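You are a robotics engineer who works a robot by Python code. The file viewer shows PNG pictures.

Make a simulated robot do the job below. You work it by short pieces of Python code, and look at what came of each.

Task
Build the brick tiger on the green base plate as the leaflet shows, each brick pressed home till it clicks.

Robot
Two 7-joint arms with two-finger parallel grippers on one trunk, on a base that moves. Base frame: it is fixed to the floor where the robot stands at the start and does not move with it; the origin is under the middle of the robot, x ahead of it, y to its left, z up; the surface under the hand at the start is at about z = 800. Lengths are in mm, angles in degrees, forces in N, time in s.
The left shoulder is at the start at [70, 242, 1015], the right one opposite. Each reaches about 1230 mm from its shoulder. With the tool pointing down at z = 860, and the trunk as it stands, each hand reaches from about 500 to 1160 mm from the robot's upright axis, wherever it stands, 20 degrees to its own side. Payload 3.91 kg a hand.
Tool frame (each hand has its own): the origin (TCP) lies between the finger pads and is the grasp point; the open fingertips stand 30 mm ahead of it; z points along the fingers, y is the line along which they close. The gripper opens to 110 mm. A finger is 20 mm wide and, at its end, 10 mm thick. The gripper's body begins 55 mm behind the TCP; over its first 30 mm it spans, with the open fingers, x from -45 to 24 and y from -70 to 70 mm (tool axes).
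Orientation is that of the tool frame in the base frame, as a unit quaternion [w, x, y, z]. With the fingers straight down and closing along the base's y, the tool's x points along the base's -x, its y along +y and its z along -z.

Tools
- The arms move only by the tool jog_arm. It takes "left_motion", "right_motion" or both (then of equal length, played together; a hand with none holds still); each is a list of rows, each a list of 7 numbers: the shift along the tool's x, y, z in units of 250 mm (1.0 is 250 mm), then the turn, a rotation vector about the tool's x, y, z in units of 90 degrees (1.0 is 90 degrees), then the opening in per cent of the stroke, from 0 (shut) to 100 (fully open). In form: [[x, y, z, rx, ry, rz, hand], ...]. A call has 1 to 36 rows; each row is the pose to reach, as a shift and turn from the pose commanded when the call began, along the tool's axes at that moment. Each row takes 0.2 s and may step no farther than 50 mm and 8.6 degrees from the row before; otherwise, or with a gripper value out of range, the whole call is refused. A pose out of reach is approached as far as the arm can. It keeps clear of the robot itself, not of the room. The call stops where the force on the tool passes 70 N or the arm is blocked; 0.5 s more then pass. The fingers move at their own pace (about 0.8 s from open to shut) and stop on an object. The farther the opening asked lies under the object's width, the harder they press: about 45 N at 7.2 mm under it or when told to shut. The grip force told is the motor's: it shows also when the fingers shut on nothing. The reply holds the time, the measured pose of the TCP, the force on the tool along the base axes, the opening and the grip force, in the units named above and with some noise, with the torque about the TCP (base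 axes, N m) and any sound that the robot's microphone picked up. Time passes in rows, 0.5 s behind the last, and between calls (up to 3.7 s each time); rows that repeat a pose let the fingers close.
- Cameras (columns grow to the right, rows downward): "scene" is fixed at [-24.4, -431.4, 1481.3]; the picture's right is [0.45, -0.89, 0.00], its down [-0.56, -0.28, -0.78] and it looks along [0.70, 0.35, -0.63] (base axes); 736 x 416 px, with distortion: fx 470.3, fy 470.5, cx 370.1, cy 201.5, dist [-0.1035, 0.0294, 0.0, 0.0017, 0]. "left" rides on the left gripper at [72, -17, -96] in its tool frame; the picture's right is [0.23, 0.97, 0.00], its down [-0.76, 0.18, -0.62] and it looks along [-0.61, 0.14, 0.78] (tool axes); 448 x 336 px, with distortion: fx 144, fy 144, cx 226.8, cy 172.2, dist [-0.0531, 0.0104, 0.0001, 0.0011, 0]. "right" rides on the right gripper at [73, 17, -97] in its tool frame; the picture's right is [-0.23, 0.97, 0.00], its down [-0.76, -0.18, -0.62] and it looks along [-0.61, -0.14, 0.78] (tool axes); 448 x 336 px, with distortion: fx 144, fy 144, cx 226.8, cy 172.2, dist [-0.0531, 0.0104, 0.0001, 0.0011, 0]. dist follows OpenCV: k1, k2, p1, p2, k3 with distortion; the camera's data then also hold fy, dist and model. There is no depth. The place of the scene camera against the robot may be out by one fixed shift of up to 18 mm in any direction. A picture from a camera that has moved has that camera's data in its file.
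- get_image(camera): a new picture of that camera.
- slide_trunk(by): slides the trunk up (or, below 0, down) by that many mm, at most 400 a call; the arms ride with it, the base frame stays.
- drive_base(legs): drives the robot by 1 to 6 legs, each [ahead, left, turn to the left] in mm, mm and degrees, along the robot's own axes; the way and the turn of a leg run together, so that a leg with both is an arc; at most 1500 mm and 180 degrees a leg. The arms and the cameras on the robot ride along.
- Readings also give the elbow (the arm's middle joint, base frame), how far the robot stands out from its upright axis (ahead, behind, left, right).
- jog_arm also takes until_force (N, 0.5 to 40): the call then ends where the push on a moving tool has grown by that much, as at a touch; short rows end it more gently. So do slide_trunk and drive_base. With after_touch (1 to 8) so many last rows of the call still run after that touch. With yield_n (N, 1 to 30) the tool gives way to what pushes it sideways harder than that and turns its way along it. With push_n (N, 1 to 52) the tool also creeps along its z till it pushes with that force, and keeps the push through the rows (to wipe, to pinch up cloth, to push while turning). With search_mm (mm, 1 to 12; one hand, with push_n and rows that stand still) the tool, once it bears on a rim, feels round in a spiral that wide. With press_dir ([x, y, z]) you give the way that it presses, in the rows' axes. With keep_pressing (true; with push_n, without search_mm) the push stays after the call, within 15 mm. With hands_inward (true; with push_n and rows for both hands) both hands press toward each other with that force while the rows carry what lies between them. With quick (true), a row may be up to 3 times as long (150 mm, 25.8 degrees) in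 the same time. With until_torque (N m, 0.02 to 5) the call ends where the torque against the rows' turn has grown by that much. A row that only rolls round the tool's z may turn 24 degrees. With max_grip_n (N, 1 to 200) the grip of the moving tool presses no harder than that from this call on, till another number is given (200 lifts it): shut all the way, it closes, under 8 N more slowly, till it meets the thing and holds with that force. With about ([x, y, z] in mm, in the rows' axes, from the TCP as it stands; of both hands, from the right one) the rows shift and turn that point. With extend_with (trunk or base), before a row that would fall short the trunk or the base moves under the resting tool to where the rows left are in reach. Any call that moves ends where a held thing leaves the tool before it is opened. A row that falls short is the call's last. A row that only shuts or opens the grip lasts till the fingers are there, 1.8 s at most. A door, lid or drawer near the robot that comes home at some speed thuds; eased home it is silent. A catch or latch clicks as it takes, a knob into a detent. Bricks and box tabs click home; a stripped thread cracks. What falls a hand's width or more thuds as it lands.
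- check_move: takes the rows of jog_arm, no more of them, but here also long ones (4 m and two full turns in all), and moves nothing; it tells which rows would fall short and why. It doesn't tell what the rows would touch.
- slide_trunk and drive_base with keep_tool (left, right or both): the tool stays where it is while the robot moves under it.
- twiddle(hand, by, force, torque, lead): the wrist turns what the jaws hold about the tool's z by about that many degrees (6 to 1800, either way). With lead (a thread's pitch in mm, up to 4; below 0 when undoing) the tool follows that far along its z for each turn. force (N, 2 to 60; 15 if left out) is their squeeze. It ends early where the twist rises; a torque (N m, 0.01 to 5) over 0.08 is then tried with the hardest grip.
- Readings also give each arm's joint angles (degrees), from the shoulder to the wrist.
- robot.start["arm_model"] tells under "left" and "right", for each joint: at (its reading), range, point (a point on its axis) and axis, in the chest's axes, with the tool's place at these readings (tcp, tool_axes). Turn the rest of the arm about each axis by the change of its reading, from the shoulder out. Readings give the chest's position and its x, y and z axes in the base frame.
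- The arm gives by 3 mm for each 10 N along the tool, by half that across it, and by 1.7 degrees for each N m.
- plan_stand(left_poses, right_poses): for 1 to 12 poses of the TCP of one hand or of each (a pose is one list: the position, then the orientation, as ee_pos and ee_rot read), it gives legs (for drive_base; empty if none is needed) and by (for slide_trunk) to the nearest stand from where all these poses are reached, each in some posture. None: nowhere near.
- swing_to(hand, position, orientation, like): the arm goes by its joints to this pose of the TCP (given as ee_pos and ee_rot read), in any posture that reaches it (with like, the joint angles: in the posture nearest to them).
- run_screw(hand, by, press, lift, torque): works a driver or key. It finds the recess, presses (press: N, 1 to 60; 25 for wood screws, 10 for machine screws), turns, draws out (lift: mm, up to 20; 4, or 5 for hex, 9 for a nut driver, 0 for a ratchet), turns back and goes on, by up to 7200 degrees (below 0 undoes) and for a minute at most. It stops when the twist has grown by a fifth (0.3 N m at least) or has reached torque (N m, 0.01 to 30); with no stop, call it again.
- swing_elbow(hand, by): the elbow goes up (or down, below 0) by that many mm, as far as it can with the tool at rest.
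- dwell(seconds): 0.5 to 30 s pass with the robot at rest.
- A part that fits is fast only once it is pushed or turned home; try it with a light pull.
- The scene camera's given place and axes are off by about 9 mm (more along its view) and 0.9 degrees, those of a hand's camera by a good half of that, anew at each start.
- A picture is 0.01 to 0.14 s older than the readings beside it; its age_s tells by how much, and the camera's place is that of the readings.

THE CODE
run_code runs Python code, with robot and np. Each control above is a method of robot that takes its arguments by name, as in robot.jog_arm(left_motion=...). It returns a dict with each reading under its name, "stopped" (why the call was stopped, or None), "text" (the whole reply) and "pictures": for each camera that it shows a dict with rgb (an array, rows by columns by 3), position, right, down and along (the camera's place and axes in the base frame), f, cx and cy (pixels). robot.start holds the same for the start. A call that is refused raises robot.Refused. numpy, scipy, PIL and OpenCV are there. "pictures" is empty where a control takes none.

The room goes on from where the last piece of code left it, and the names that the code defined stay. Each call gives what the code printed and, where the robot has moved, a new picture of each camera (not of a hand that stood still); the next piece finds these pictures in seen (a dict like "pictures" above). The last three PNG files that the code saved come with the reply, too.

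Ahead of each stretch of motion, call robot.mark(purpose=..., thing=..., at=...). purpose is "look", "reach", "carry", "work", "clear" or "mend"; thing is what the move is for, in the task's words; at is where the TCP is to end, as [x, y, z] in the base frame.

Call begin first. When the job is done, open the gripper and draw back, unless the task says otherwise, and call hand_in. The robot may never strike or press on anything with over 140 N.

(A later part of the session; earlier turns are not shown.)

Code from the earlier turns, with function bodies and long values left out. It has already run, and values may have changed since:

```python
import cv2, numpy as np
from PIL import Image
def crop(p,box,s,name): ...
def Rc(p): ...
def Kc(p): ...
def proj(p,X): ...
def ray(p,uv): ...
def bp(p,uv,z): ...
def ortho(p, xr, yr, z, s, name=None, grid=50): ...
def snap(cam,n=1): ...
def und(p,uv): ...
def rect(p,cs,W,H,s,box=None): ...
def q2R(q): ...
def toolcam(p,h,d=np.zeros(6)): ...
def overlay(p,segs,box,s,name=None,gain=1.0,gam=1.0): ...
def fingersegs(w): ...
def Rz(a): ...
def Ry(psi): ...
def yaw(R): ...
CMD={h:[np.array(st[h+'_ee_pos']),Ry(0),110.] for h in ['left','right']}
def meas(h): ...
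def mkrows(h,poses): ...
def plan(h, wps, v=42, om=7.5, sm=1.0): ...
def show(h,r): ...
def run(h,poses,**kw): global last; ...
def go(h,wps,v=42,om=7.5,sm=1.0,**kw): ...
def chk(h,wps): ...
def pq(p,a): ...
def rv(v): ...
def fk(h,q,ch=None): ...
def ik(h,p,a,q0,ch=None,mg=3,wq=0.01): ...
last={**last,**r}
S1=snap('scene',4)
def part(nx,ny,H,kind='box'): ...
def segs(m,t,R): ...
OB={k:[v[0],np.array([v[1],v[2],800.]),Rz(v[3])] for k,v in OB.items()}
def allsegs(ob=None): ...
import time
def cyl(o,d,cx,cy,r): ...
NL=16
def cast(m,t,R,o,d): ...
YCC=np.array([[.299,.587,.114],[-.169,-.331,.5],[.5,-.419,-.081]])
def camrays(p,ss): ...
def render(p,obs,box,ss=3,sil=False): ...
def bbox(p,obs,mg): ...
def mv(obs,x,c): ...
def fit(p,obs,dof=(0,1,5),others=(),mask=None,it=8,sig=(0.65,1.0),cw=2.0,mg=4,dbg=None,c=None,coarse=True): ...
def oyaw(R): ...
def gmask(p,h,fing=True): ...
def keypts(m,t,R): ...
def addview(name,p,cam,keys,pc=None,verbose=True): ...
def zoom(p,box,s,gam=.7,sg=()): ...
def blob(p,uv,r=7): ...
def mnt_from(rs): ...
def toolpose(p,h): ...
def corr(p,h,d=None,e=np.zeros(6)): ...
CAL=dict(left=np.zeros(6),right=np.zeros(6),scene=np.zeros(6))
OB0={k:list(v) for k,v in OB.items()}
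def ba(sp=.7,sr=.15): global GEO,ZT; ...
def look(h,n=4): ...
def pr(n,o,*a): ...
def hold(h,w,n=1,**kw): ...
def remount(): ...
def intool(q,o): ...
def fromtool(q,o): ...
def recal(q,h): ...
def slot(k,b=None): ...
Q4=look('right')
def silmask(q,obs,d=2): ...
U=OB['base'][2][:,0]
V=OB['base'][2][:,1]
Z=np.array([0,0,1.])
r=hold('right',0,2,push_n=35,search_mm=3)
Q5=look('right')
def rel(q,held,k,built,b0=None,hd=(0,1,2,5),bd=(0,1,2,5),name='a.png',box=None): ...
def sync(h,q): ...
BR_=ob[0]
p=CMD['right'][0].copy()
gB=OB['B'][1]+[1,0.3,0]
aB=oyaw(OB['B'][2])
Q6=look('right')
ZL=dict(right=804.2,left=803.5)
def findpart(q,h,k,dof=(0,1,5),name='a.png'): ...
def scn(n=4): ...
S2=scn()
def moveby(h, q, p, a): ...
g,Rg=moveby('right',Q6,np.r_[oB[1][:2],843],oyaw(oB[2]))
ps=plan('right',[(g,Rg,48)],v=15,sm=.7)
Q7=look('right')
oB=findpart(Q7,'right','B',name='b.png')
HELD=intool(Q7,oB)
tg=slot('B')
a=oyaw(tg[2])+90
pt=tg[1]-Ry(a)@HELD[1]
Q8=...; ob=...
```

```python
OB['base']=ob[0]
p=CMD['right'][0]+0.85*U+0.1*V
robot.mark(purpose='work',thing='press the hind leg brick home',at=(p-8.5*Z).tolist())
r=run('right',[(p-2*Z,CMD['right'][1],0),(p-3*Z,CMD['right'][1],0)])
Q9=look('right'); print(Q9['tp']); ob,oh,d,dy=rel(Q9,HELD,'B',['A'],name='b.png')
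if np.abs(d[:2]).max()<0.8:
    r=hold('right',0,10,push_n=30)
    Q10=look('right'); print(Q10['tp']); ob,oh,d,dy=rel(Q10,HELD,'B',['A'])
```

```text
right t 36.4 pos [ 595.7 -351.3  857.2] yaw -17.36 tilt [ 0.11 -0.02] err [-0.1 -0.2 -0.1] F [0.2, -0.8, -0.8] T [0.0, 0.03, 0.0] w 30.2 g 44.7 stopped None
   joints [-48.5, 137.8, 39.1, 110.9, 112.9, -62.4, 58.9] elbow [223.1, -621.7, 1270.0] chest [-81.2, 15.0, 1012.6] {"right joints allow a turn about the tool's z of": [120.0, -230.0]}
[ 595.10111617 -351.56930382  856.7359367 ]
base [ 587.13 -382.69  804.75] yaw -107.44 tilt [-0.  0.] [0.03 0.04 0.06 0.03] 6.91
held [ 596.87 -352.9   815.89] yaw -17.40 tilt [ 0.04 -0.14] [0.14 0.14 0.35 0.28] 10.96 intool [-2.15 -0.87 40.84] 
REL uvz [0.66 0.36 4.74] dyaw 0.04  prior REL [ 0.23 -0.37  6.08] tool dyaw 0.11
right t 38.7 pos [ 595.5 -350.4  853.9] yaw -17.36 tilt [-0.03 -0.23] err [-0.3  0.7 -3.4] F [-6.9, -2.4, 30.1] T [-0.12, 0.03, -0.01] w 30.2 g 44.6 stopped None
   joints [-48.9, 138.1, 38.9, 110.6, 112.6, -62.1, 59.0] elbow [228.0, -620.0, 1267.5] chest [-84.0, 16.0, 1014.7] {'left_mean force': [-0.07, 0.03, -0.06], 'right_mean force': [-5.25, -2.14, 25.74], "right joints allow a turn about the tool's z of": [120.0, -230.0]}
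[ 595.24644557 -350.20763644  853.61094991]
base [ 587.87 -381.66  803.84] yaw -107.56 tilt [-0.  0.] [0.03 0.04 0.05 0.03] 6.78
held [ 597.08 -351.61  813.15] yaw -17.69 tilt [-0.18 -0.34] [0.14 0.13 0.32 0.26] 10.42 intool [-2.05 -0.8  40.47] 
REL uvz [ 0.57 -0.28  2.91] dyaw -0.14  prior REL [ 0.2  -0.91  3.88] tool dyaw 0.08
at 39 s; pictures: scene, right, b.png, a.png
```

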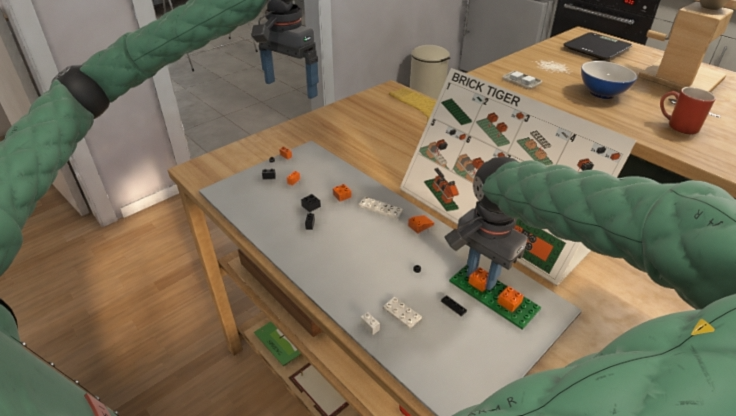

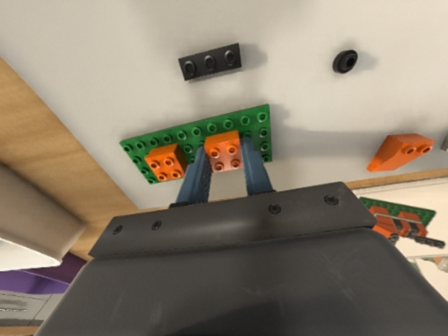

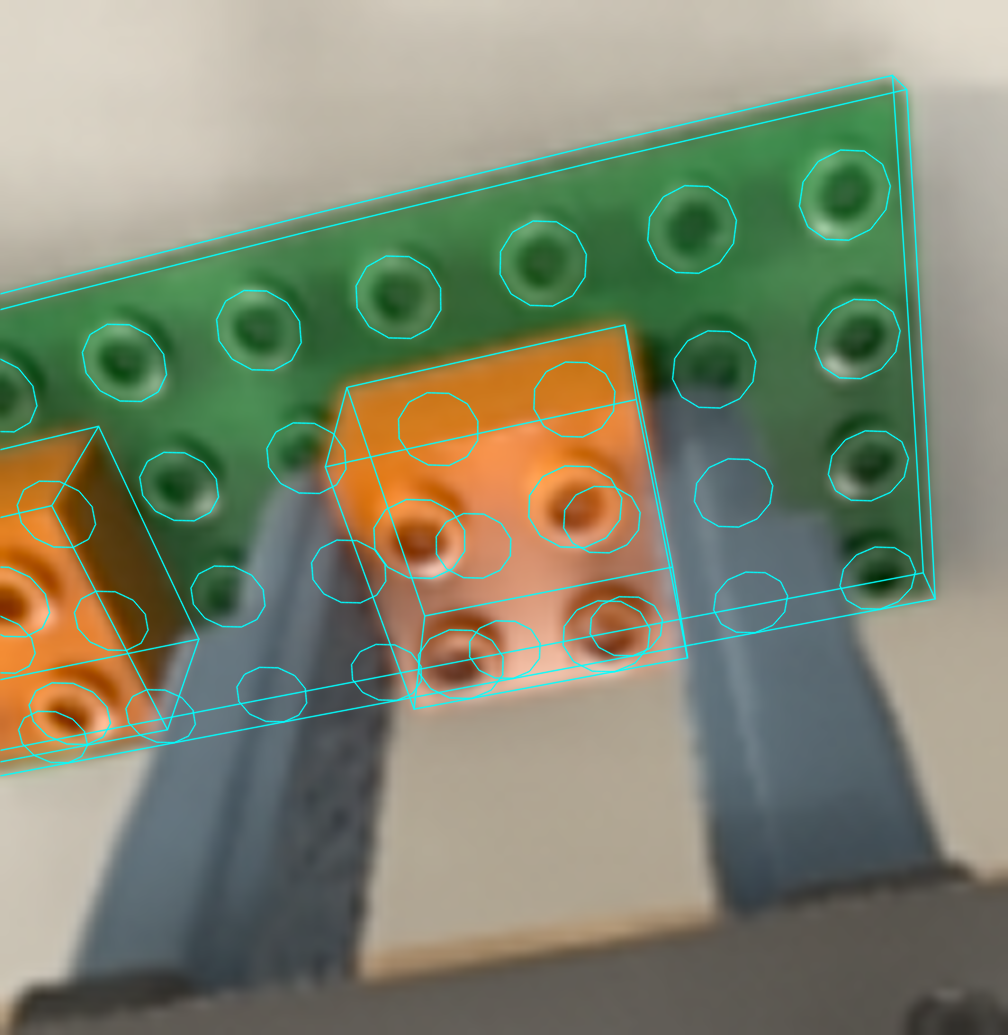

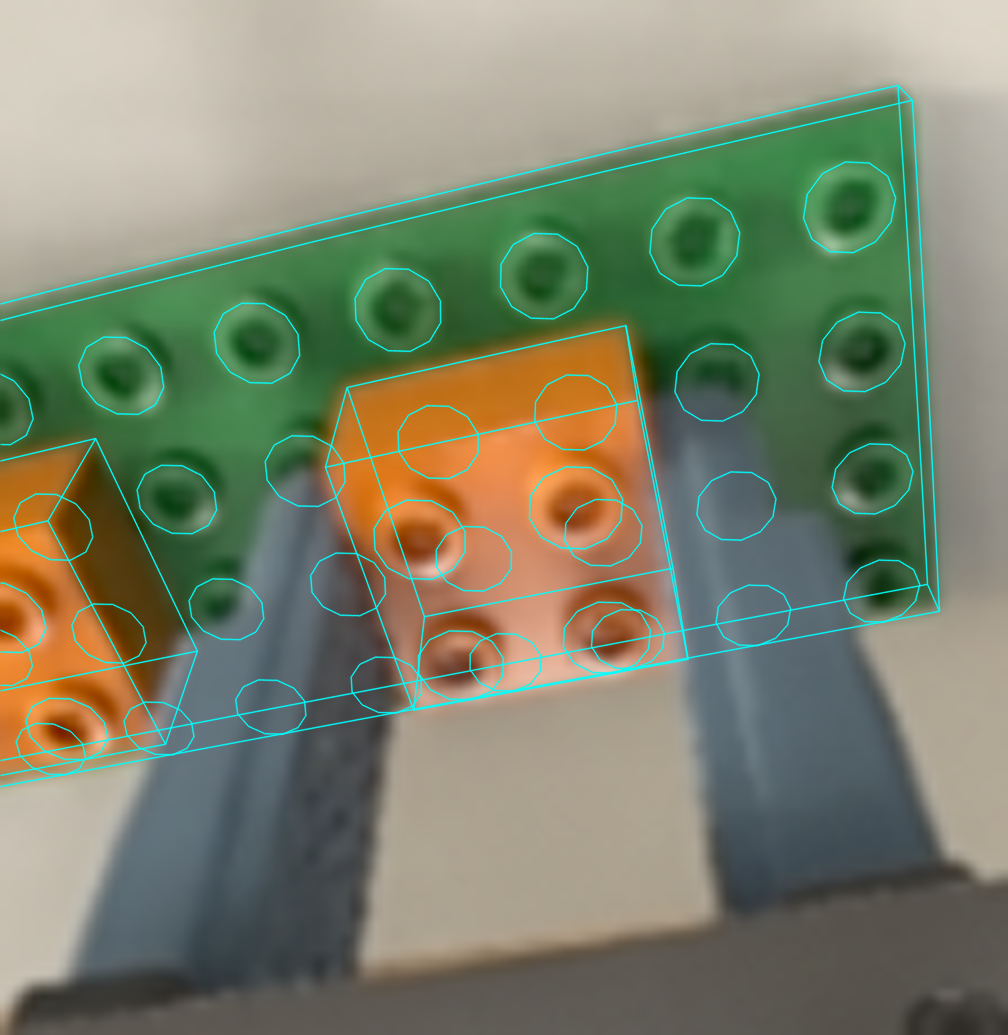

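```python
r=hold('right',0,2,push_n=42,search_mm=2)
Q11=look('right'); print(Q11['tp']); ob,oh,d,dy=rel(Q11,HELD,'B',['A'])
```

```text
right t 49.1 pos [ 596.5 -350.3  850.1] yaw -17.49 tilt [0.03 0.23] err [ 1.   0.1 -3.8] F [1.1, -0.2, 3.0] T [0.05, 0.0, 0.0] w 30.2 g 44.8 stopped stopped in row 2 (right hand): it sank and bears again, or is held from two sides; the commanded pose is now the measured one
   joints [-48.6, 138.4, 38.4, 110.7, 113.2, -61.7, 58.8] elbow [228.3, -618.0, 1269.8] chest [-79.1, 13.9, 1014.6] {'left_mean force': [0.12, 0.06, 0.02], 'right_mean force': [-0.31, -0.29, 9.95], "right joints allow a turn about the tool's z of": [120.0, -230.0], 'the right tool went since the first touch': [1.6, -0.3, -4.1], 'heard': 'click', 'stopped in row 2 (right hand)': 'it sank and bears again, or is held from two sides; the commanded pose is now the measured one'}
[ 596.49188627 -350.46285857  851.1302454 ]
base [ 587.65 -381.9   805.42] yaw -107.94 tilt [-0.  0.] [0.03 0.04 0.05 0.03] 6.55
held [ 597.67 -351.17  812.28] yaw -17.48 tilt [ 0.01 -0.03] [0.14 0.13 0.31 0.28] 11.46 intool [-1.46 -0.4  38.85] 
REL uvz [-0.31  0.06  0.46] dyaw 0.46  prior REL [-0.27  0.02 -0.19] tool dyaw 0.41
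at 49 s; pictures: scene, right, a.png
```

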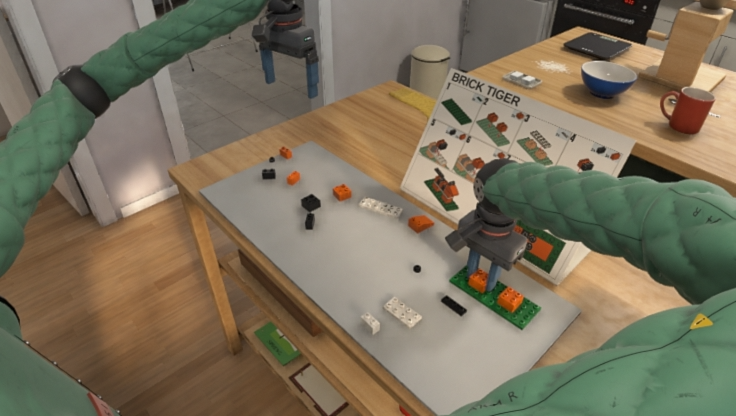

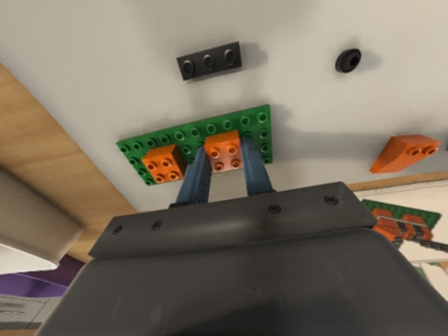

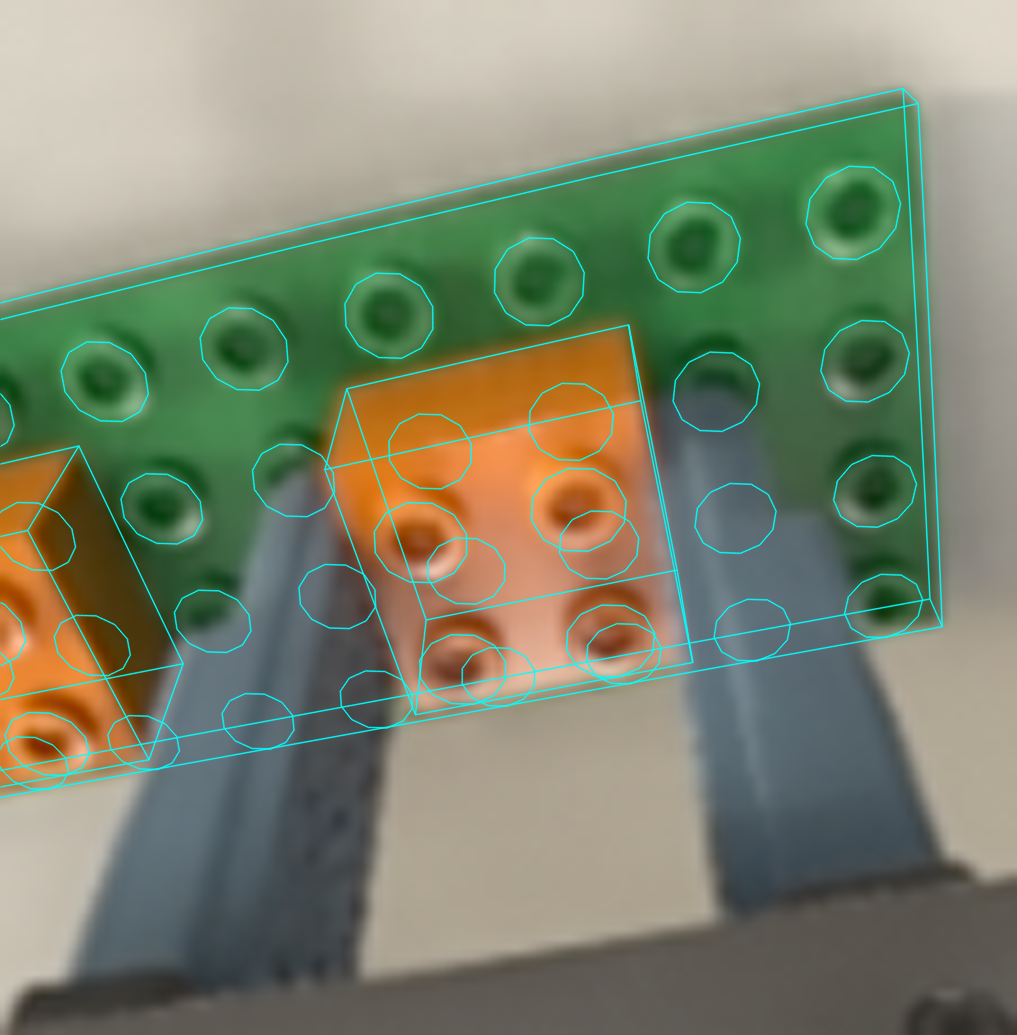

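```python
def sync(h,q): CMD[h][0]=(q['tp']+meas(h)[0])/2; CMD[h][1]=q['tR'].copy()
sync('right',Q11); OB['base']=['base',np.array([587.7,-382.0,804.4]),Rz(-107.9)]
p=CMD['right'][0].copy(); PARK=np.array([440,-540,965.])
robot.mark(purpose='clear',thing='hind leg brick',at=PARK.tolist())
run('right',[(p,CMD['right'][1],44)]*2+plan('right',[(p+45*Z,None,44,22),(PARK,20,44)],sm=.8))
gW=OB['W'][1]; aW=oyaw(OB['W'][2])
robot.mark(purpose='reach',thing='white 2x6 plate',at=[gW[0],gW[1],835])
go('left',[([gW[0],gW[1],905],aW,48),([gW[0],gW[1],858],aW,48,22)])
Q12=look('left'); print(Q12['tp'])
oW=findpart(Q12,'left','W')
S2=scn()
o,x,sd,e=fit(S2,[slot(k,OB0['base']) for k in ['base','A','B']]); pr('scene base',o[0],sd,e)
overlay(S2,[s for ob_ in o for s in segs(*ob_)],(440,250,550,335),9,'b.png')
```

```text
right t 52.3 pos [ 441.1 -541.6  964. ] yaw 20.15 tilt [-0.04  0.23] err [ 1.1 -1.6 -1. ] F [0.6, 1.0, 0.0] T [-0.01, 0.0, -0.05] w 44.2 g 0.0 stopped None
   joints [-25.8, 107.5, 33.8, 119.1, 106.8, -88.2, 9.4] elbow [-17.3, -755.0, 1164.5] chest [-80.7, 13.5, 1013.6] {"right joints allow a turn about the tool's z of": [180.0, -180.0]}
left t 56.7 pos [717.5 -81.6 858.5] yaw -89.68 tilt [ 0.08 -0.08] err [-0.1  1.9  0.5] F [-0.6, 0.0, 0.4] T [0.05, -0.02, 0.02] w 48.5 g 0.1 stopped None
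   joints [91.4, 27.4, -87.3, 93.3, 90.9, -93.0, -15.7] elbow [535.2, 392.4, 1029.5] chest [-80.9, 12.6, 1012.8] {"left joints allow a turn about the tool's z of": [150.0, -190.0]}
[717.79057686 -82.51293315 860.99677343]
W [716.63 -86.89 803.5 ] yaw -89.95 tilt [-0.  0.] [0.12 0.1  0.18] 10.43 intool [-4.56 -1.34 57.48]
 free z [716.24 -85.7  805.93] yaw -89.95 tilt [-0.  0.] [0.11 0.15 0.28 0.16] 10.07
scene base [ 587.9  -382.41  802.71] yaw -107.74 tilt [-0.  0.] [0.05 0.05 0.06] 5.56
at 57 s; pictures: scene, right, left, a.png, b.png
```

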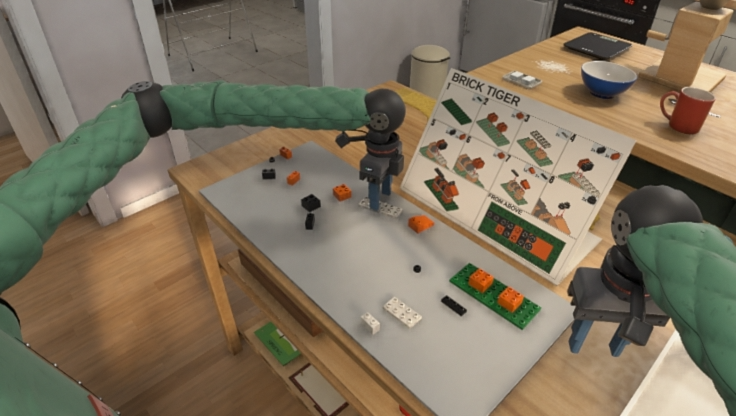

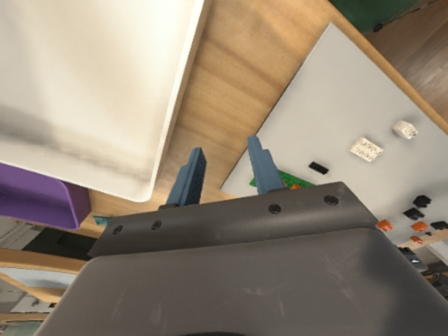

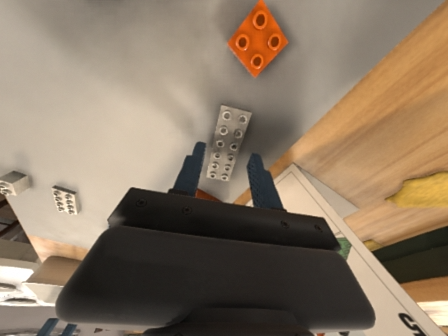

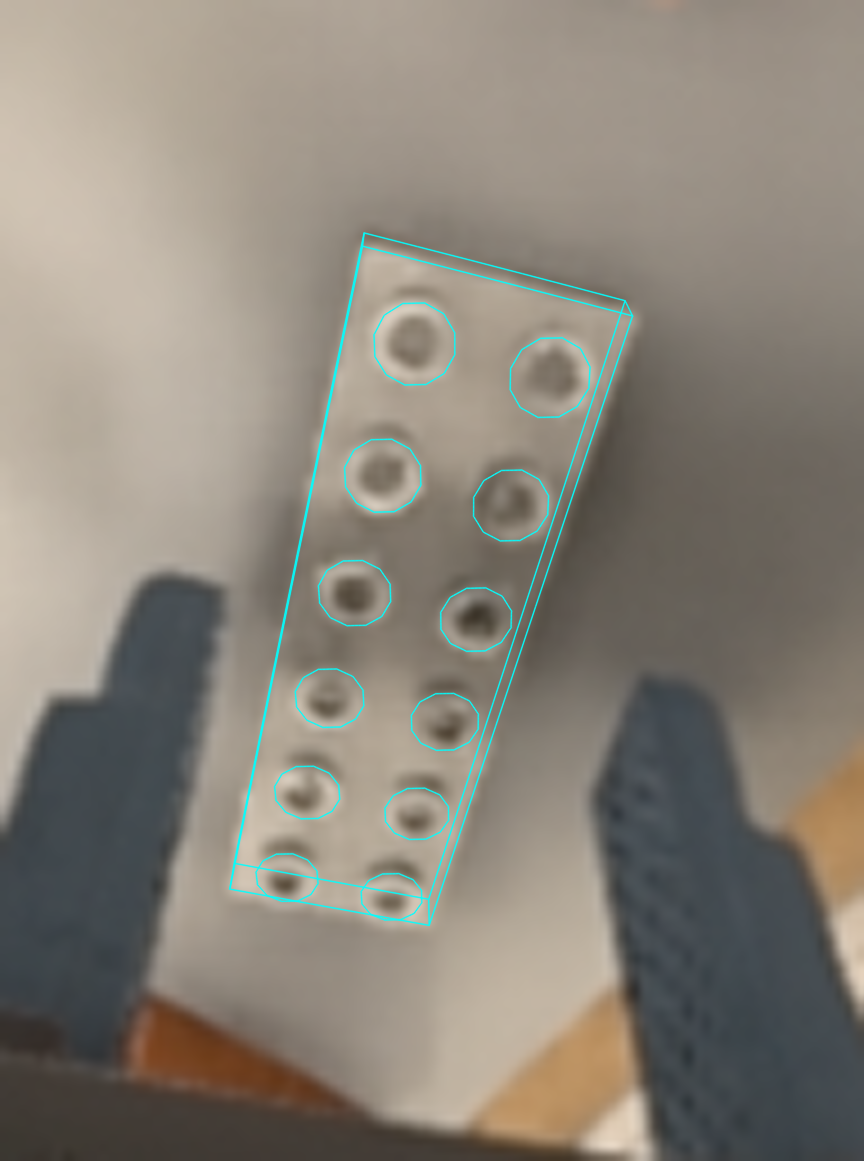

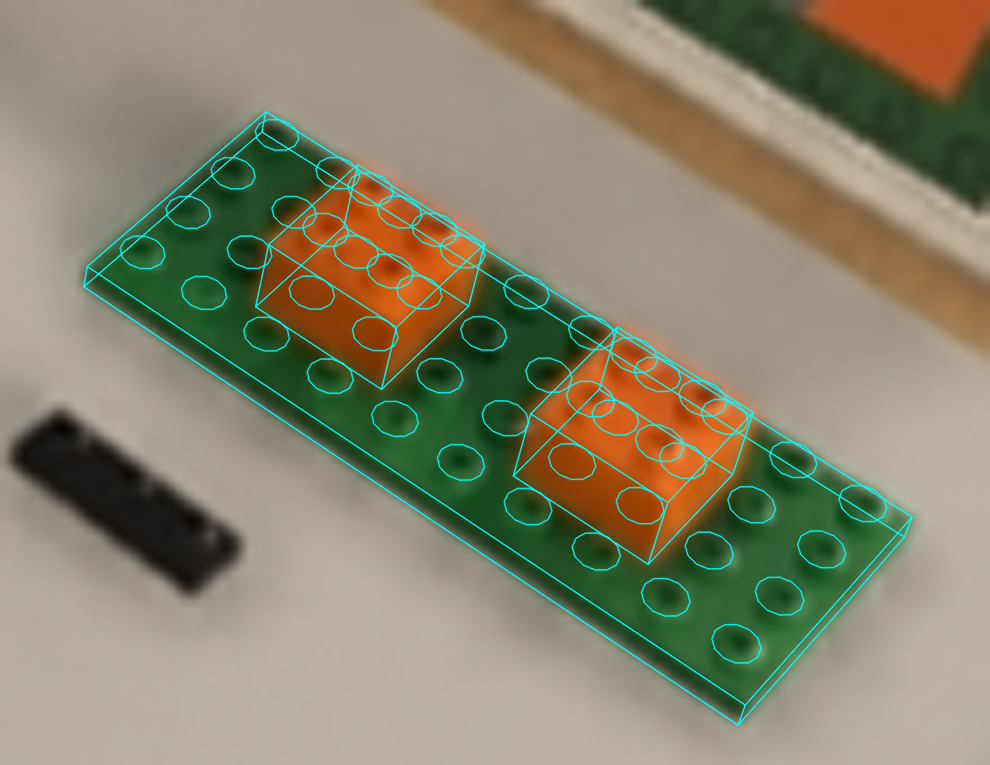

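```python
OB['W']=['p62',np.array([716.2,-85.7,805.9]),Rz(-90)]
addview('L2',Q12['raw'],'left',['W','C','x2','x3'],Q12)
addview('R6',Q6['raw'],'right',['x2','e1'],Q6)
addview('R8',Q8['raw'],'right',['T','e1','S'],Q8)
addview('R4',Q4['raw'],'right',['T','e1'],Q4)
remount(); ba(1.0,.12)
for k in ['C','o1','k1','o2','k2','S','T','e1','e2','x1','x2','x3']: OB[k]=list(OB0[k])
Q12=recal(Q12,'left'); print(Q12['tp'])
o,x,sd,e=fit(Q12,[OB['W']],range(6),mask=Q12['mask']); pr('W',o[0],sd,e,intool(Q12,o[0])[1])
o,x,sd,e=fit(Q12,[OB['W']],(0,1,2,5),mask=Q12['mask']); pr('W',o[0],sd,e,intool(Q12,o[0])[1]); oW=o[0]
o,x,sd,e=fit(Q12,[OB['C']],(0,1,2,5),mask=Q12['mask']); pr('C',o[0],sd,e,intool(Q12,o[0])[1])
Image.fromarray(zoom(toolcam(Q12,'left',CAL['left']),(180,130,285,210),11,.6,fingersegs(48.5))).save('a.png')
```

```text
L2 W [716.5 -86.4 804.9] -90.0 [0.13 0.18 0.34 0.19] 10.55
L2 C [717.4  14.5 802.7] -30.0 [0.02 0.03 0.09] 6.96
L2 x2 [ 468.  -253.3  801.5] -106.4 [0.16 0.16 0.12 0.12] 4.72
L2 x3 [ 417.7 -215.3  802.7] -20.4 [0.12 0.1  0.34] 5.63
R6 x2 [ 471.5 -248.3  804. ] -107.4 [0.13 0.09 0.12 0.07] 5.6
R6 e1 [ 582.8 -230.1  802.7] 0.0 [0.14 0.09] 5.65
R8 T [ 529.  -325.5  802.7] -109.2 [0.02 0.03 0.07] 4.37
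R8 e1 [ 582.5 -230.8  802.7] 0.0 [0.03 0.04] 4.6
R8 S [ 709.4 -186.5  802.7] -24.7 [0.08 0.08 0.24] 7.21
R4 T [ 528.2 -323.9  802.7] -109.3 [0.01 0.02 0.04] 3.27
R4 e1 [ 582.3 -228.6  802.7] 0.0 [0.02 0.03] 5.12
left [ 71.95 -17.42 -96.58] [0.51 0.23 1.24] 3 [0.04 0.05 0.07]
right [ 73.4   17.47 -97.31] [0.84 0.48 0.7 ] 12 [0.08 0.07 0.06]
S1 rms 0.11 
R0 rms 0.13 [ 2.83 -0.76  1.66  0.03  0.18  0.08]
R1 rms 0.12 [ 0.24 -0.78  0.95 -0.07  0.01  0.13]
R2 rms 0.23 [-1.14 -0.46  0.01 -0.04 -0.05 -0.05]
L0 rms 0.09 [ 0.95  1.99  0.4  -0.14 -0.16  0.1 ]
L1 rms 0.14 [ 1.42  0.95  1.62  0.01  0.01 -0.01]
R3 rms 0.17 [-0.88 -1.36 -1.04  0.02  0.1   0.01]
L2 rms 0.20 [ 0.71  1.64 -0.84 -0.04  0.03  0.  ]
R6 rms 0.09 [-0.33  0.05 -0.16 -0.02 -0.03 -0.  ]
R8 rms 0.11 [-0.63  0.63  0.03  0.    0.06 -0.03]
R4 rms 0.13 [ 0.27 -0.5  -0.43 -0.07  0.02  0.01]
left [ 7.74 -2.27 -6.88 -0.    0.29 -0.31] [0.6  0.3  1.1  0.09 0.14 0.1 ]
right [-4.21  0.15  1.18 -0.18  0.32 -0.  ] [0.51 0.26 1.07 0.08 0.1  0.09]
scene [ 2.59 -6.04 -3.73 -0.14 -0.3   0.54] [1.31 1.47 1.95 0.07 0.1  0.1 ]
[  9.49   0.11  30.1   21.82 -62.02  25.02  45.54 803.86] [0.17 0.31 0.69 0.49 0.97 0.29 0.5  1.18]
[717.77474628 -82.20757049 860.34744406]
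W [716.36 -87.9  805.06] yaw -90.34 tilt [-2.66  1.78] [0.17 0.23 0.41 0.53 0.91 0.25] 10.88 [-5.8312939  -1.56773284 55.26437717]
W [716.15 -86.36 808.42] yaw -89.99 tilt [-0.  0.] [0.14 0.17 0.39 0.23] 10.89 [-4.2832857  -1.76130152 51.9093816 ]
C [716.6   14.31 806.42] yaw -29.91 tilt [-0.  0.] [0.02 0.03 0.11 0.06] 5.2 [96.38032407 -0.81463965 54.18658589]
at 57 s; pictures: a.png
```

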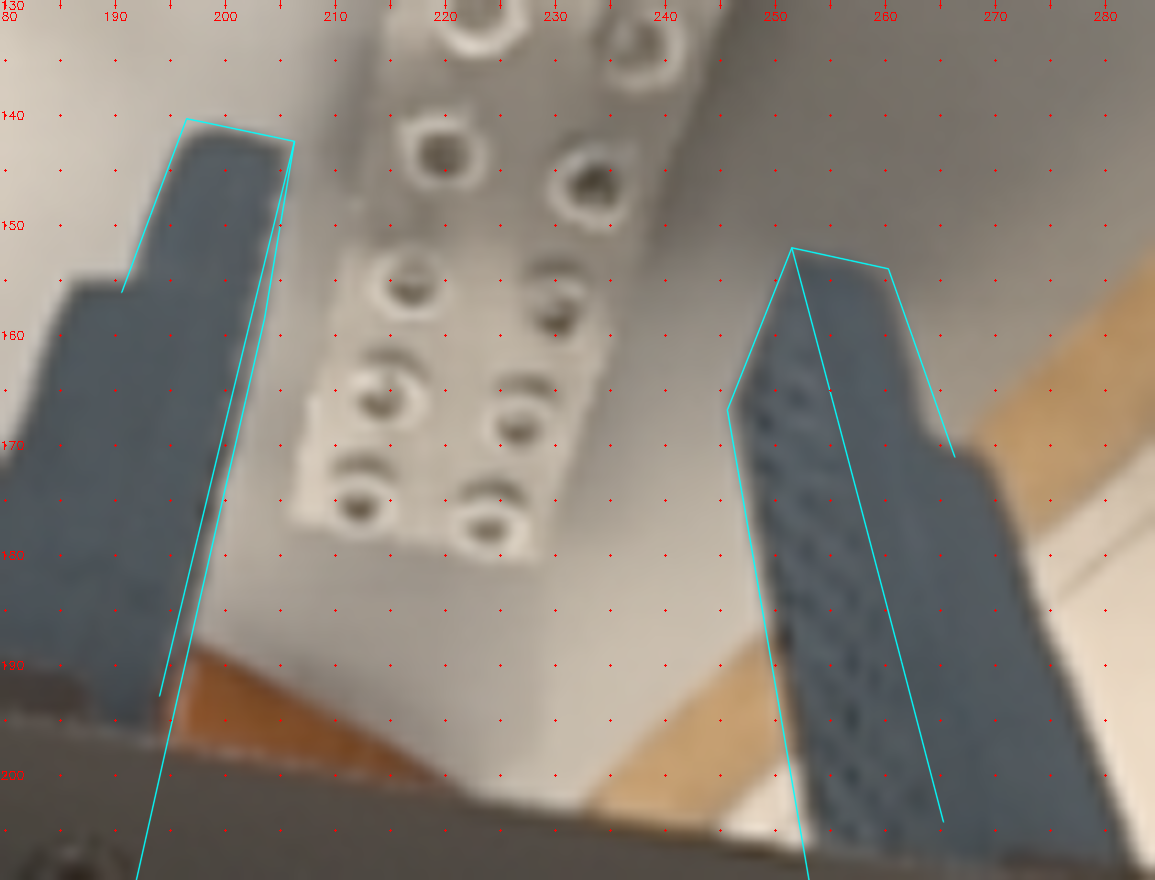

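```python
def fit(p,obs,dof=(0,1,5),others=(),mask=None,it=8,sig=(0.6,1.0),cw=1.5,mg=4,dbg=None,c=None,coarse=True,rb=11):
    c=obs[0][1].copy() if c is None else c; x=np.zeros(6); dof=list(dof); others=list(others)
    for itn in range(it):
        cur=mv(obs,x,c); ex=1.5 if (coarse and itn<3) else 0; m_=mg+(3 if ex else 0); box=bbox(p,cur,m_+3); x0,y0,x1,y1=box
        sl=render(p,cur+others,box,sil=True); s0=sl[:len(obs)].sum(0)
        W=cv2.dilate((s0>0).astype(np.uint8),cv2.getStructuringElement(2,(2*m_+1,2*m_+1)))>0
        if mask is not None: W&=~(cv2.dilate(mask.astype(np.uint8),np.ones((5,5) if ex else (1,1)))>0)[y0:y1,x0:x1]
        I=(p['rgb'].astype(np.float32)@YCC.T.astype(np.float32))
        if ex: I=cv2.GaussianBlur(I,(0,0),ex)
        I=I[y0:y1,x0:x1][W]; V_,U_=np.nonzero(W); sp=rb*(2 if ex else 1)
        RB=np.stack([np.exp(-((U_-a)**2+(V_-b)**2)/(2*(.6*sp)**2)) for a in np.arange(0,x1-x0+sp,sp) for b in np.arange(0,y1-y0+sp,sp)],1); RB/=RB.sum(1,keepdims=True)
        def basis(xx,keep=None):
            B=render(p,mv(obs,xx,c)+others,box); Bo=B.reshape(-1,NL,*B.shape[1:]); so=Bo[:,[0,1,2,3,4,5,6,7,10,13,14]].sum(1); so=np.concatenate([so,1-so.sum(0)[None]])
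            if keep is None: keep=(np.abs(B[:,W]).sum(1)>1.5,so[:,W]@RB>3)
            out=[]; ia,ib=np.nonzero(keep[1])
            for s in sig:
                g=lambda a:cv2.GaussianBlur(a,(0,0),np.hypot(s,ex))[W]
                S_=np.stack([g(a) for a in so],1)
                out.append(np.c_[np.stack([g(b) for b in B[keep[0]]],1),S_*10,S_[:,ia]*RB[:,ib]*.6])
            return out,keep
        B0,keep=basis(x); w=np.ones((len(U_),3))
        for _ in range(3):
            co=[];PJ=[]
            for j in range(3):
                A=B0[min(j,1)]; Aw=A*w[:,j:j+1]; PJ.append((np.linalg.inv(A.T@Aw+.3*np.eye(A.shape[1])),Aw)); co.append(PJ[j][0]@(Aw.T@I[:,j]))
            pred=lambda B:np.stack([B[min(j,1)]@co[j] for j in range(3)],1)
            r=I-pred(B0); sc=np.maximum(1.48*np.median(np.abs(r),0),[3,1.5,1.5])*3
            if _<2: w=1/np.sqrt(1+(r/sc)**2)
        dist=np.linalg.norm(c-p['position'])/p['f']; J=[]; E=[]
        vr=(c-p['position'])/np.linalg.norm(c-p['position'])
        for k in dof:
            e=np.zeros(6)
            if not np.isscalar(k): e=np.array(k,float)*.35*dist
            elif k==2 and dof[:2]==[0,1]: e[:3]=vr/vr[2]*2.0*dist
            else: e[k]=.35*dist if k<3 else 1.0
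            n_=np.linalg.norm(e); E.append(e/n_)
            Jk=(pred(basis(x+e,keep)[0])-pred(basis(x-e,keep)[0]))/(2*n_)
            for j in range(3): Jk[:,j]-=B0[min(j,1)]@(PJ[j][0]@(PJ[j][1].T@Jk[:,j]))
            J.append(Jk)
        sw=np.sqrt(w)*[1,cw,cw]; J=np.stack([(j*sw).ravel() for j in J],1); rr=(r*sw).ravel()
        Hs=J.T@J+1e-3*np.eye(len(dof)); dx=np.linalg.solve(Hs,J.T@rr); x+=np.clip(dx,-4,4)@np.array(E)
        if not ex and np.abs(dx).max()<.05: break
    sd=np.sqrt(np.diag(np.linalg.inv(Hs))*np.mean(rr**2))*3
    if dbg:
        a=p['rgb'][y0:y1,x0:x1].astype(np.float32); b=a*0; b[W]=pred(B0)@np.linalg.inv(YCC).T; s=max(2,int(min(700/(x1-x0),1000/(y1-y0))))
        Image.fromarray(cv2.resize(np.clip(np.hstack([a,b]),0,255).astype(np.uint8),None,fx=s,fy=s,interpolation=cv2.INTER_CUBIC)).save(dbg)
    return mv(obs,x,c),x,sd.round(2),round(float(np.sqrt(np.mean(rr**2))),2)
t0=time.time()
o,x,sd,e=fit(Q12,[OB['W']],range(6),mask=Q12['mask']); pr('W',o[0],sd,e,intool(Q12,o[0])[1])
o,x,sd,e=fit(Q12,[OB['W']],(0,1,2,5),mask=Q12['mask'],dbg='a.png'); pr('W',o[0],sd,e,intool(Q12,o[0])[1]); oW=o[0]
o,x,sd,e=fit(Q12,[OB['C']],(0,1,2,5),mask=Q12['mask']); pr('C',o[0],sd,e,intool(Q12,o[0])[1])
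for q_ in (Q9,Q10,Q11): rel(recal(q_,'right'),HELD,'B',['A'],name=None)
print(time.time()-t0)
```

```text
W [716.3  -85.58 805.21] yaw -90.09 tilt [-0.71 -0.13] [0.07 0.04 0.3  0.2  0.29 0.08] 4.66 [-3.50834782 -1.61417453 55.12698568]
W [716.18 -85.1  806.03] yaw -90.05 tilt [-0.  0.] [0.05 0.04 0.18 0.07] 4.67 [-3.03179093 -1.73184563 54.30821816]
C [716.56  14.22 806.48] yaw -29.77 tilt [-0.  0.] [0.01 0.02 0.12 0.05] 3.23 [96.28808574 -0.86185165 54.1194442 ]
base [ 587.1  -382.65  805.44] yaw -107.33 tilt [-0.  0.] [0.02 0.02 0.06 0.02] 4.11
held [ 595.9  -352.43  818.32] yaw -17.73 tilt [ 0.01 -0.15] [0.05 0.05 0.32 0.18] 5.86 intool [-0.79 -0.67 38.53] 
REL uvz [ 0.53 -0.61  6.48] dyaw -0.40  prior REL [0.3  0.03 5.51] tool dyaw 0.03
base [ 587.86 -381.6   804.54] yaw -107.45 tilt [-0.  0.] [0.02 0.02 0.06 0.02] 4.05
held [ 596.19 -351.19  815.25] yaw -17.86 tilt [-0.21 -0.35] [0.05 0.05 0.31 0.18] 5.49 intool [-0.79 -0.64 38.49] 
REL uvz [ 0.5  -1.17  4.31] dyaw -0.41  prior REL [ 0.29 -0.53  3.3 ] tool dyaw 0.00
base [ 587.6  -381.83  806.11] yaw -107.84 tilt [-0.  0.] [0.02 0.02 0.06 0.02] 4.04
held [ 597.32 -351.33  812.67] yaw -17.74 tilt [-0.03 -0.03] [0.05 0.05 0.26 0.18] 5.74 intool [-0.88 -0.62 38.57] 
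REL uvz [-0.02 -0.1   0.17] dyaw 0.11  prior REL [-0.2   0.44 -0.76] tool dyaw 0.34
19.104750871658325
at 57 s; pictures: a.png
```

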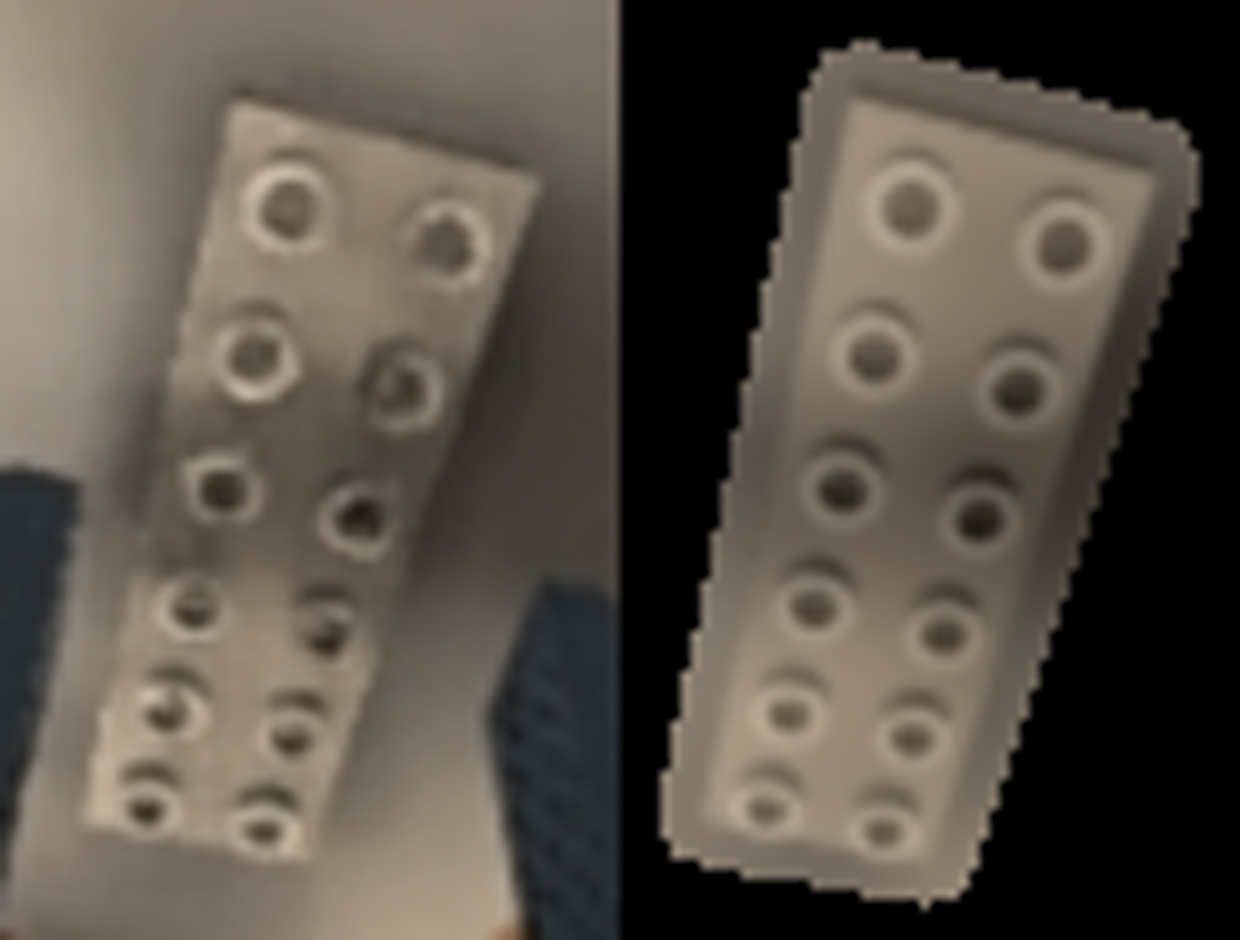

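```python
ZL['left']=805.5; ZL['right']=805.2; OB['W']=oW
g,Rg=moveby('left',Q12,oW[1]+31*Z,oyaw(oW[2]))
r=run('left',plan('left',[(g,Rg,48)],v=10,sm=.6),until_force=4)
Q13=look('left'); print(Q13['tp'])
def findpart(q,h,k,name='a.png',dof=None):
    dof=dof or ((0,1,2) if k[0]=='e' else (0,1,2,5))
    o0=[OB[k][0],np.r_[OB[k][1][:2],ZL[h]],OB[k][2]]
    o,x,sd,e=fit(q,[o0],[d for d in dof if d!=2],mask=q['mask'],it=12); pr(k,o[0],sd,e,'intool',intool(q,o[0])[1].round(2))
    o2,x,sd,e=fit(q,o,dof,mask=q['mask'],coarse=False); pr(' free z',o2[0],sd,e,'intool',intool(q,o2[0])[1].round(2))
    box=bbox(q,o,25); overlay(q,segs(*o2[0]),box,int(700/(box[2]-box[0])),name,gam=.6); return o[0],o2[0]
_,oW=findpart(Q13,'left','W')
```

```text
left t 58.6 pos [716.9 -85.9 839. ] yaw -89.68 tilt [0.16 0.  ] err [0.9 0.5 4.3] F [0.3, 0.7, 1.8] T [0.0, 0.05, -0.03] w 48.5 g 0.1 stopped stopped in row 4 (left hand): the force on the tool changed by as much as was asked; the commanded pose now lies on the row's line, as far along as the tool got
   joints [90.0, 27.1, -87.6, 93.3, 89.8, -92.2, -15.5] elbow [537.5, 388.4, 1013.1] chest [-81.0, 12.7, 1012.8] {"left joints allow a turn about the tool's z of": [150.0, -180.0], 'stopped in row 4 (left hand)': "the force on the tool changed by as much as was asked; the commanded pose now lies on the row's line, as far along as the tool got"}
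[716.86400007 -85.28462193 838.99910217]
W [716.35 -85.2  805.5 ] yaw -90.02 tilt [-0.  0.] [0.04 0.03 0.06] 4.8 intool [-0.05 -0.51 33.5 ]
 free z [716.37 -85.24 805.39] yaw -90.02 tilt [-0.  0.] [0.04 0.03 0.14 0.06] 4.79 intool [-0.1  -0.49 33.61]
at 59 s; pictures: scene, left, a.png
```

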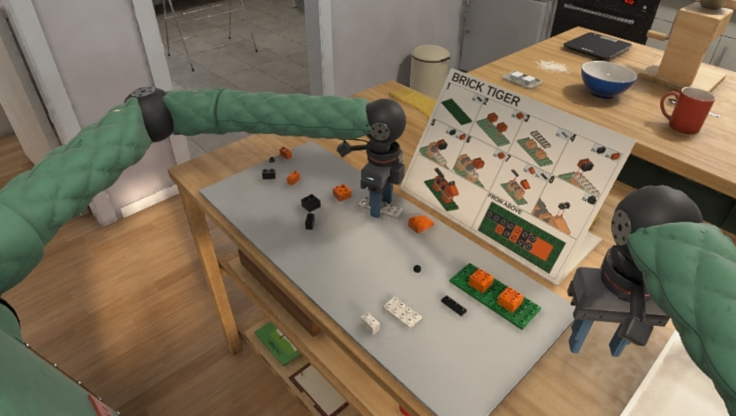

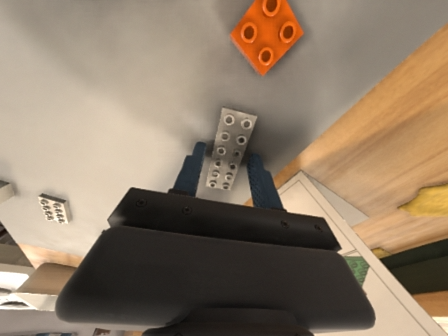

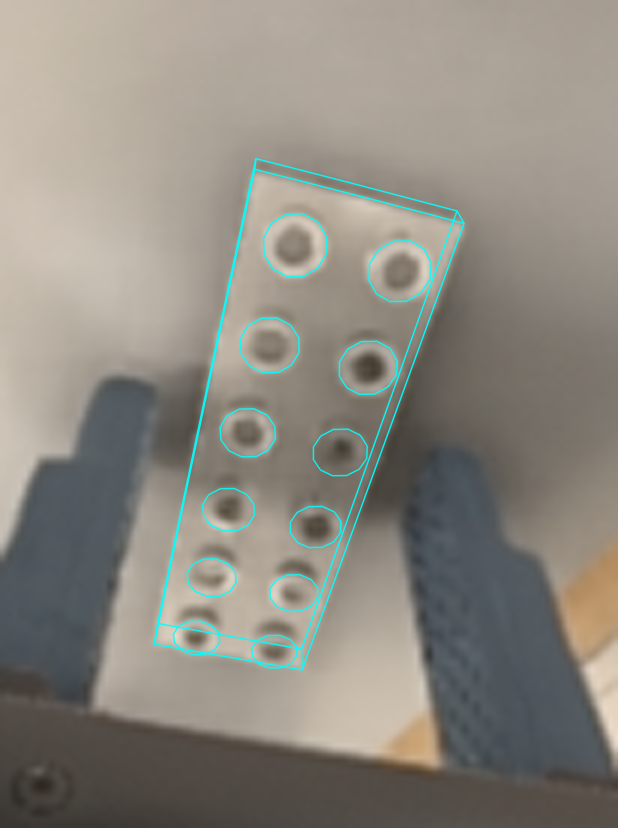

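```python
r=robot.dwell(seconds=0.5); last={**last,**r}; show('left',r)
S3=scn()
tp,tR=Q13['tp'],Q13['tR']
overlay(S3,[np.array(s)@tR.T+tp for s in fingersegs(48.5)]+segs(*OB0['W']),(350,165,420,230),14,'a.png',gam=.7)
```

```text
left t 59.1 pos [716.9 -85.9 839. ] yaw -89.68 tilt [0.16 0.  ] err [0. 0. 0.] F [-0.8, 0.8, 1.7] T [0.03, 0.06, -0.01] w 48.5 g 0.0 stopped None
   joints [90.1, 27.1, -87.6, 93.3, 89.8, -92.2, -15.5] elbow [537.5, 388.4, 1013.1] chest [-81.0, 12.7, 1012.8] {'left_mean force': [-0.27, 0.59, 1.97], 'right_mean force': [0.25, 0.03, -0.19]}
at 59 s; pictures: scene, a.png
```

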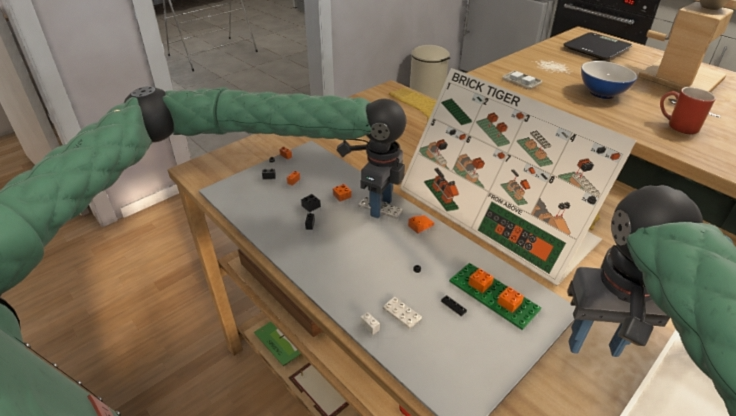

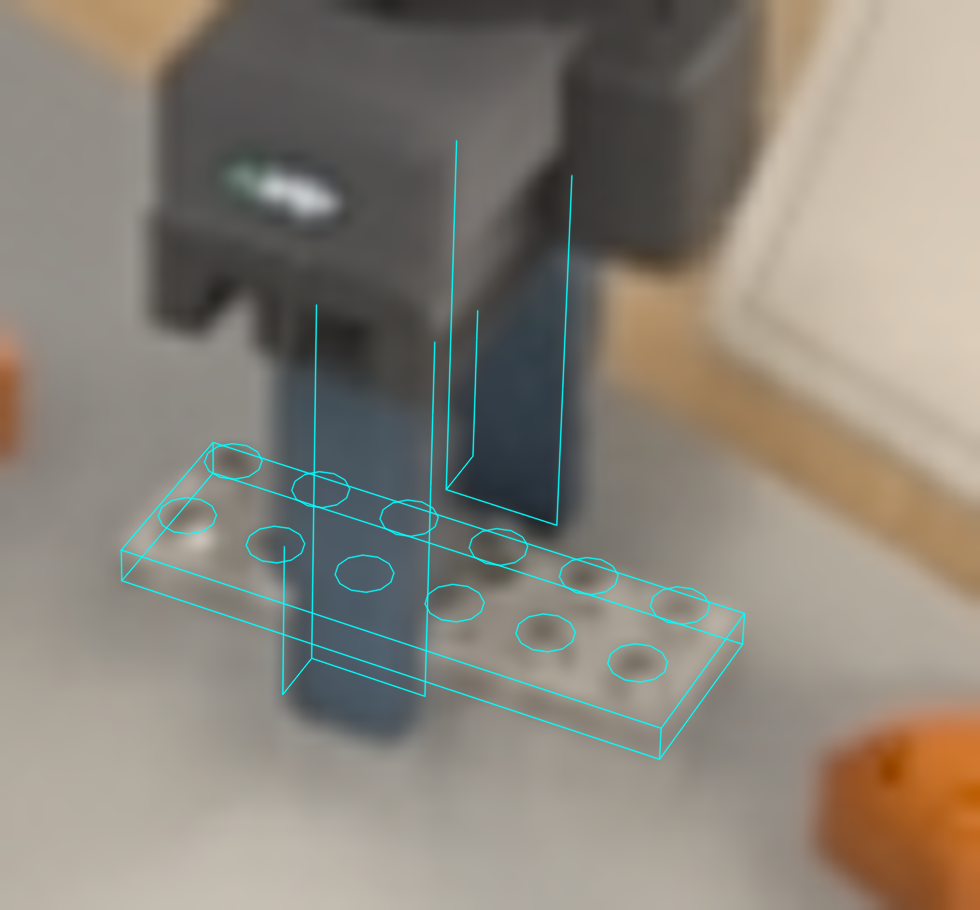

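```python
sync('left',Q13); CMD['left'][1]=Rg
p=CMD['left'][0]+1.0*Z
run('left',[(p,Rg,0),(p,Rg,0)])
Q14=look('left'); print(Q14['tp']); _,oW=findpart(Q14,'left','W',name='b.png'); HELD=intool(Q14,oW)
```

```text
left t 60.0 pos [716.  -84.8 840. ] yaw -89.68 tilt [0. 0.] err [-0.9  0.8  0. ] F [-0.7, -0.2, 0.4] T [0.01, -0.02, 0.01] w 30.7 g 44.6 stopped None
   joints [90.0, 27.2, -87.5, 93.5, 89.8, -92.1, -15.4] elbow [535.1, 390.8, 1016.6] chest [-80.8, 12.6, 1012.8] {"left joints allow a turn about the tool's z of": [150.0, -180.0]}
[715.28951975 -84.63291345 839.22574976]
W [715.46 -85.16 805.5 ] yaw -89.86 tilt [-0.  0.] [0.05 0.03 0.08] 5.47 intool [-0.55  0.21 33.73]
 free z [715.46 -85.18 805.44] yaw -89.88 tilt [-0.  0.] [0.06 0.04 0.19 0.08] 5.48 intool [-0.57  0.22 33.78]
at 60 s; pictures: scene, left, b.png
```

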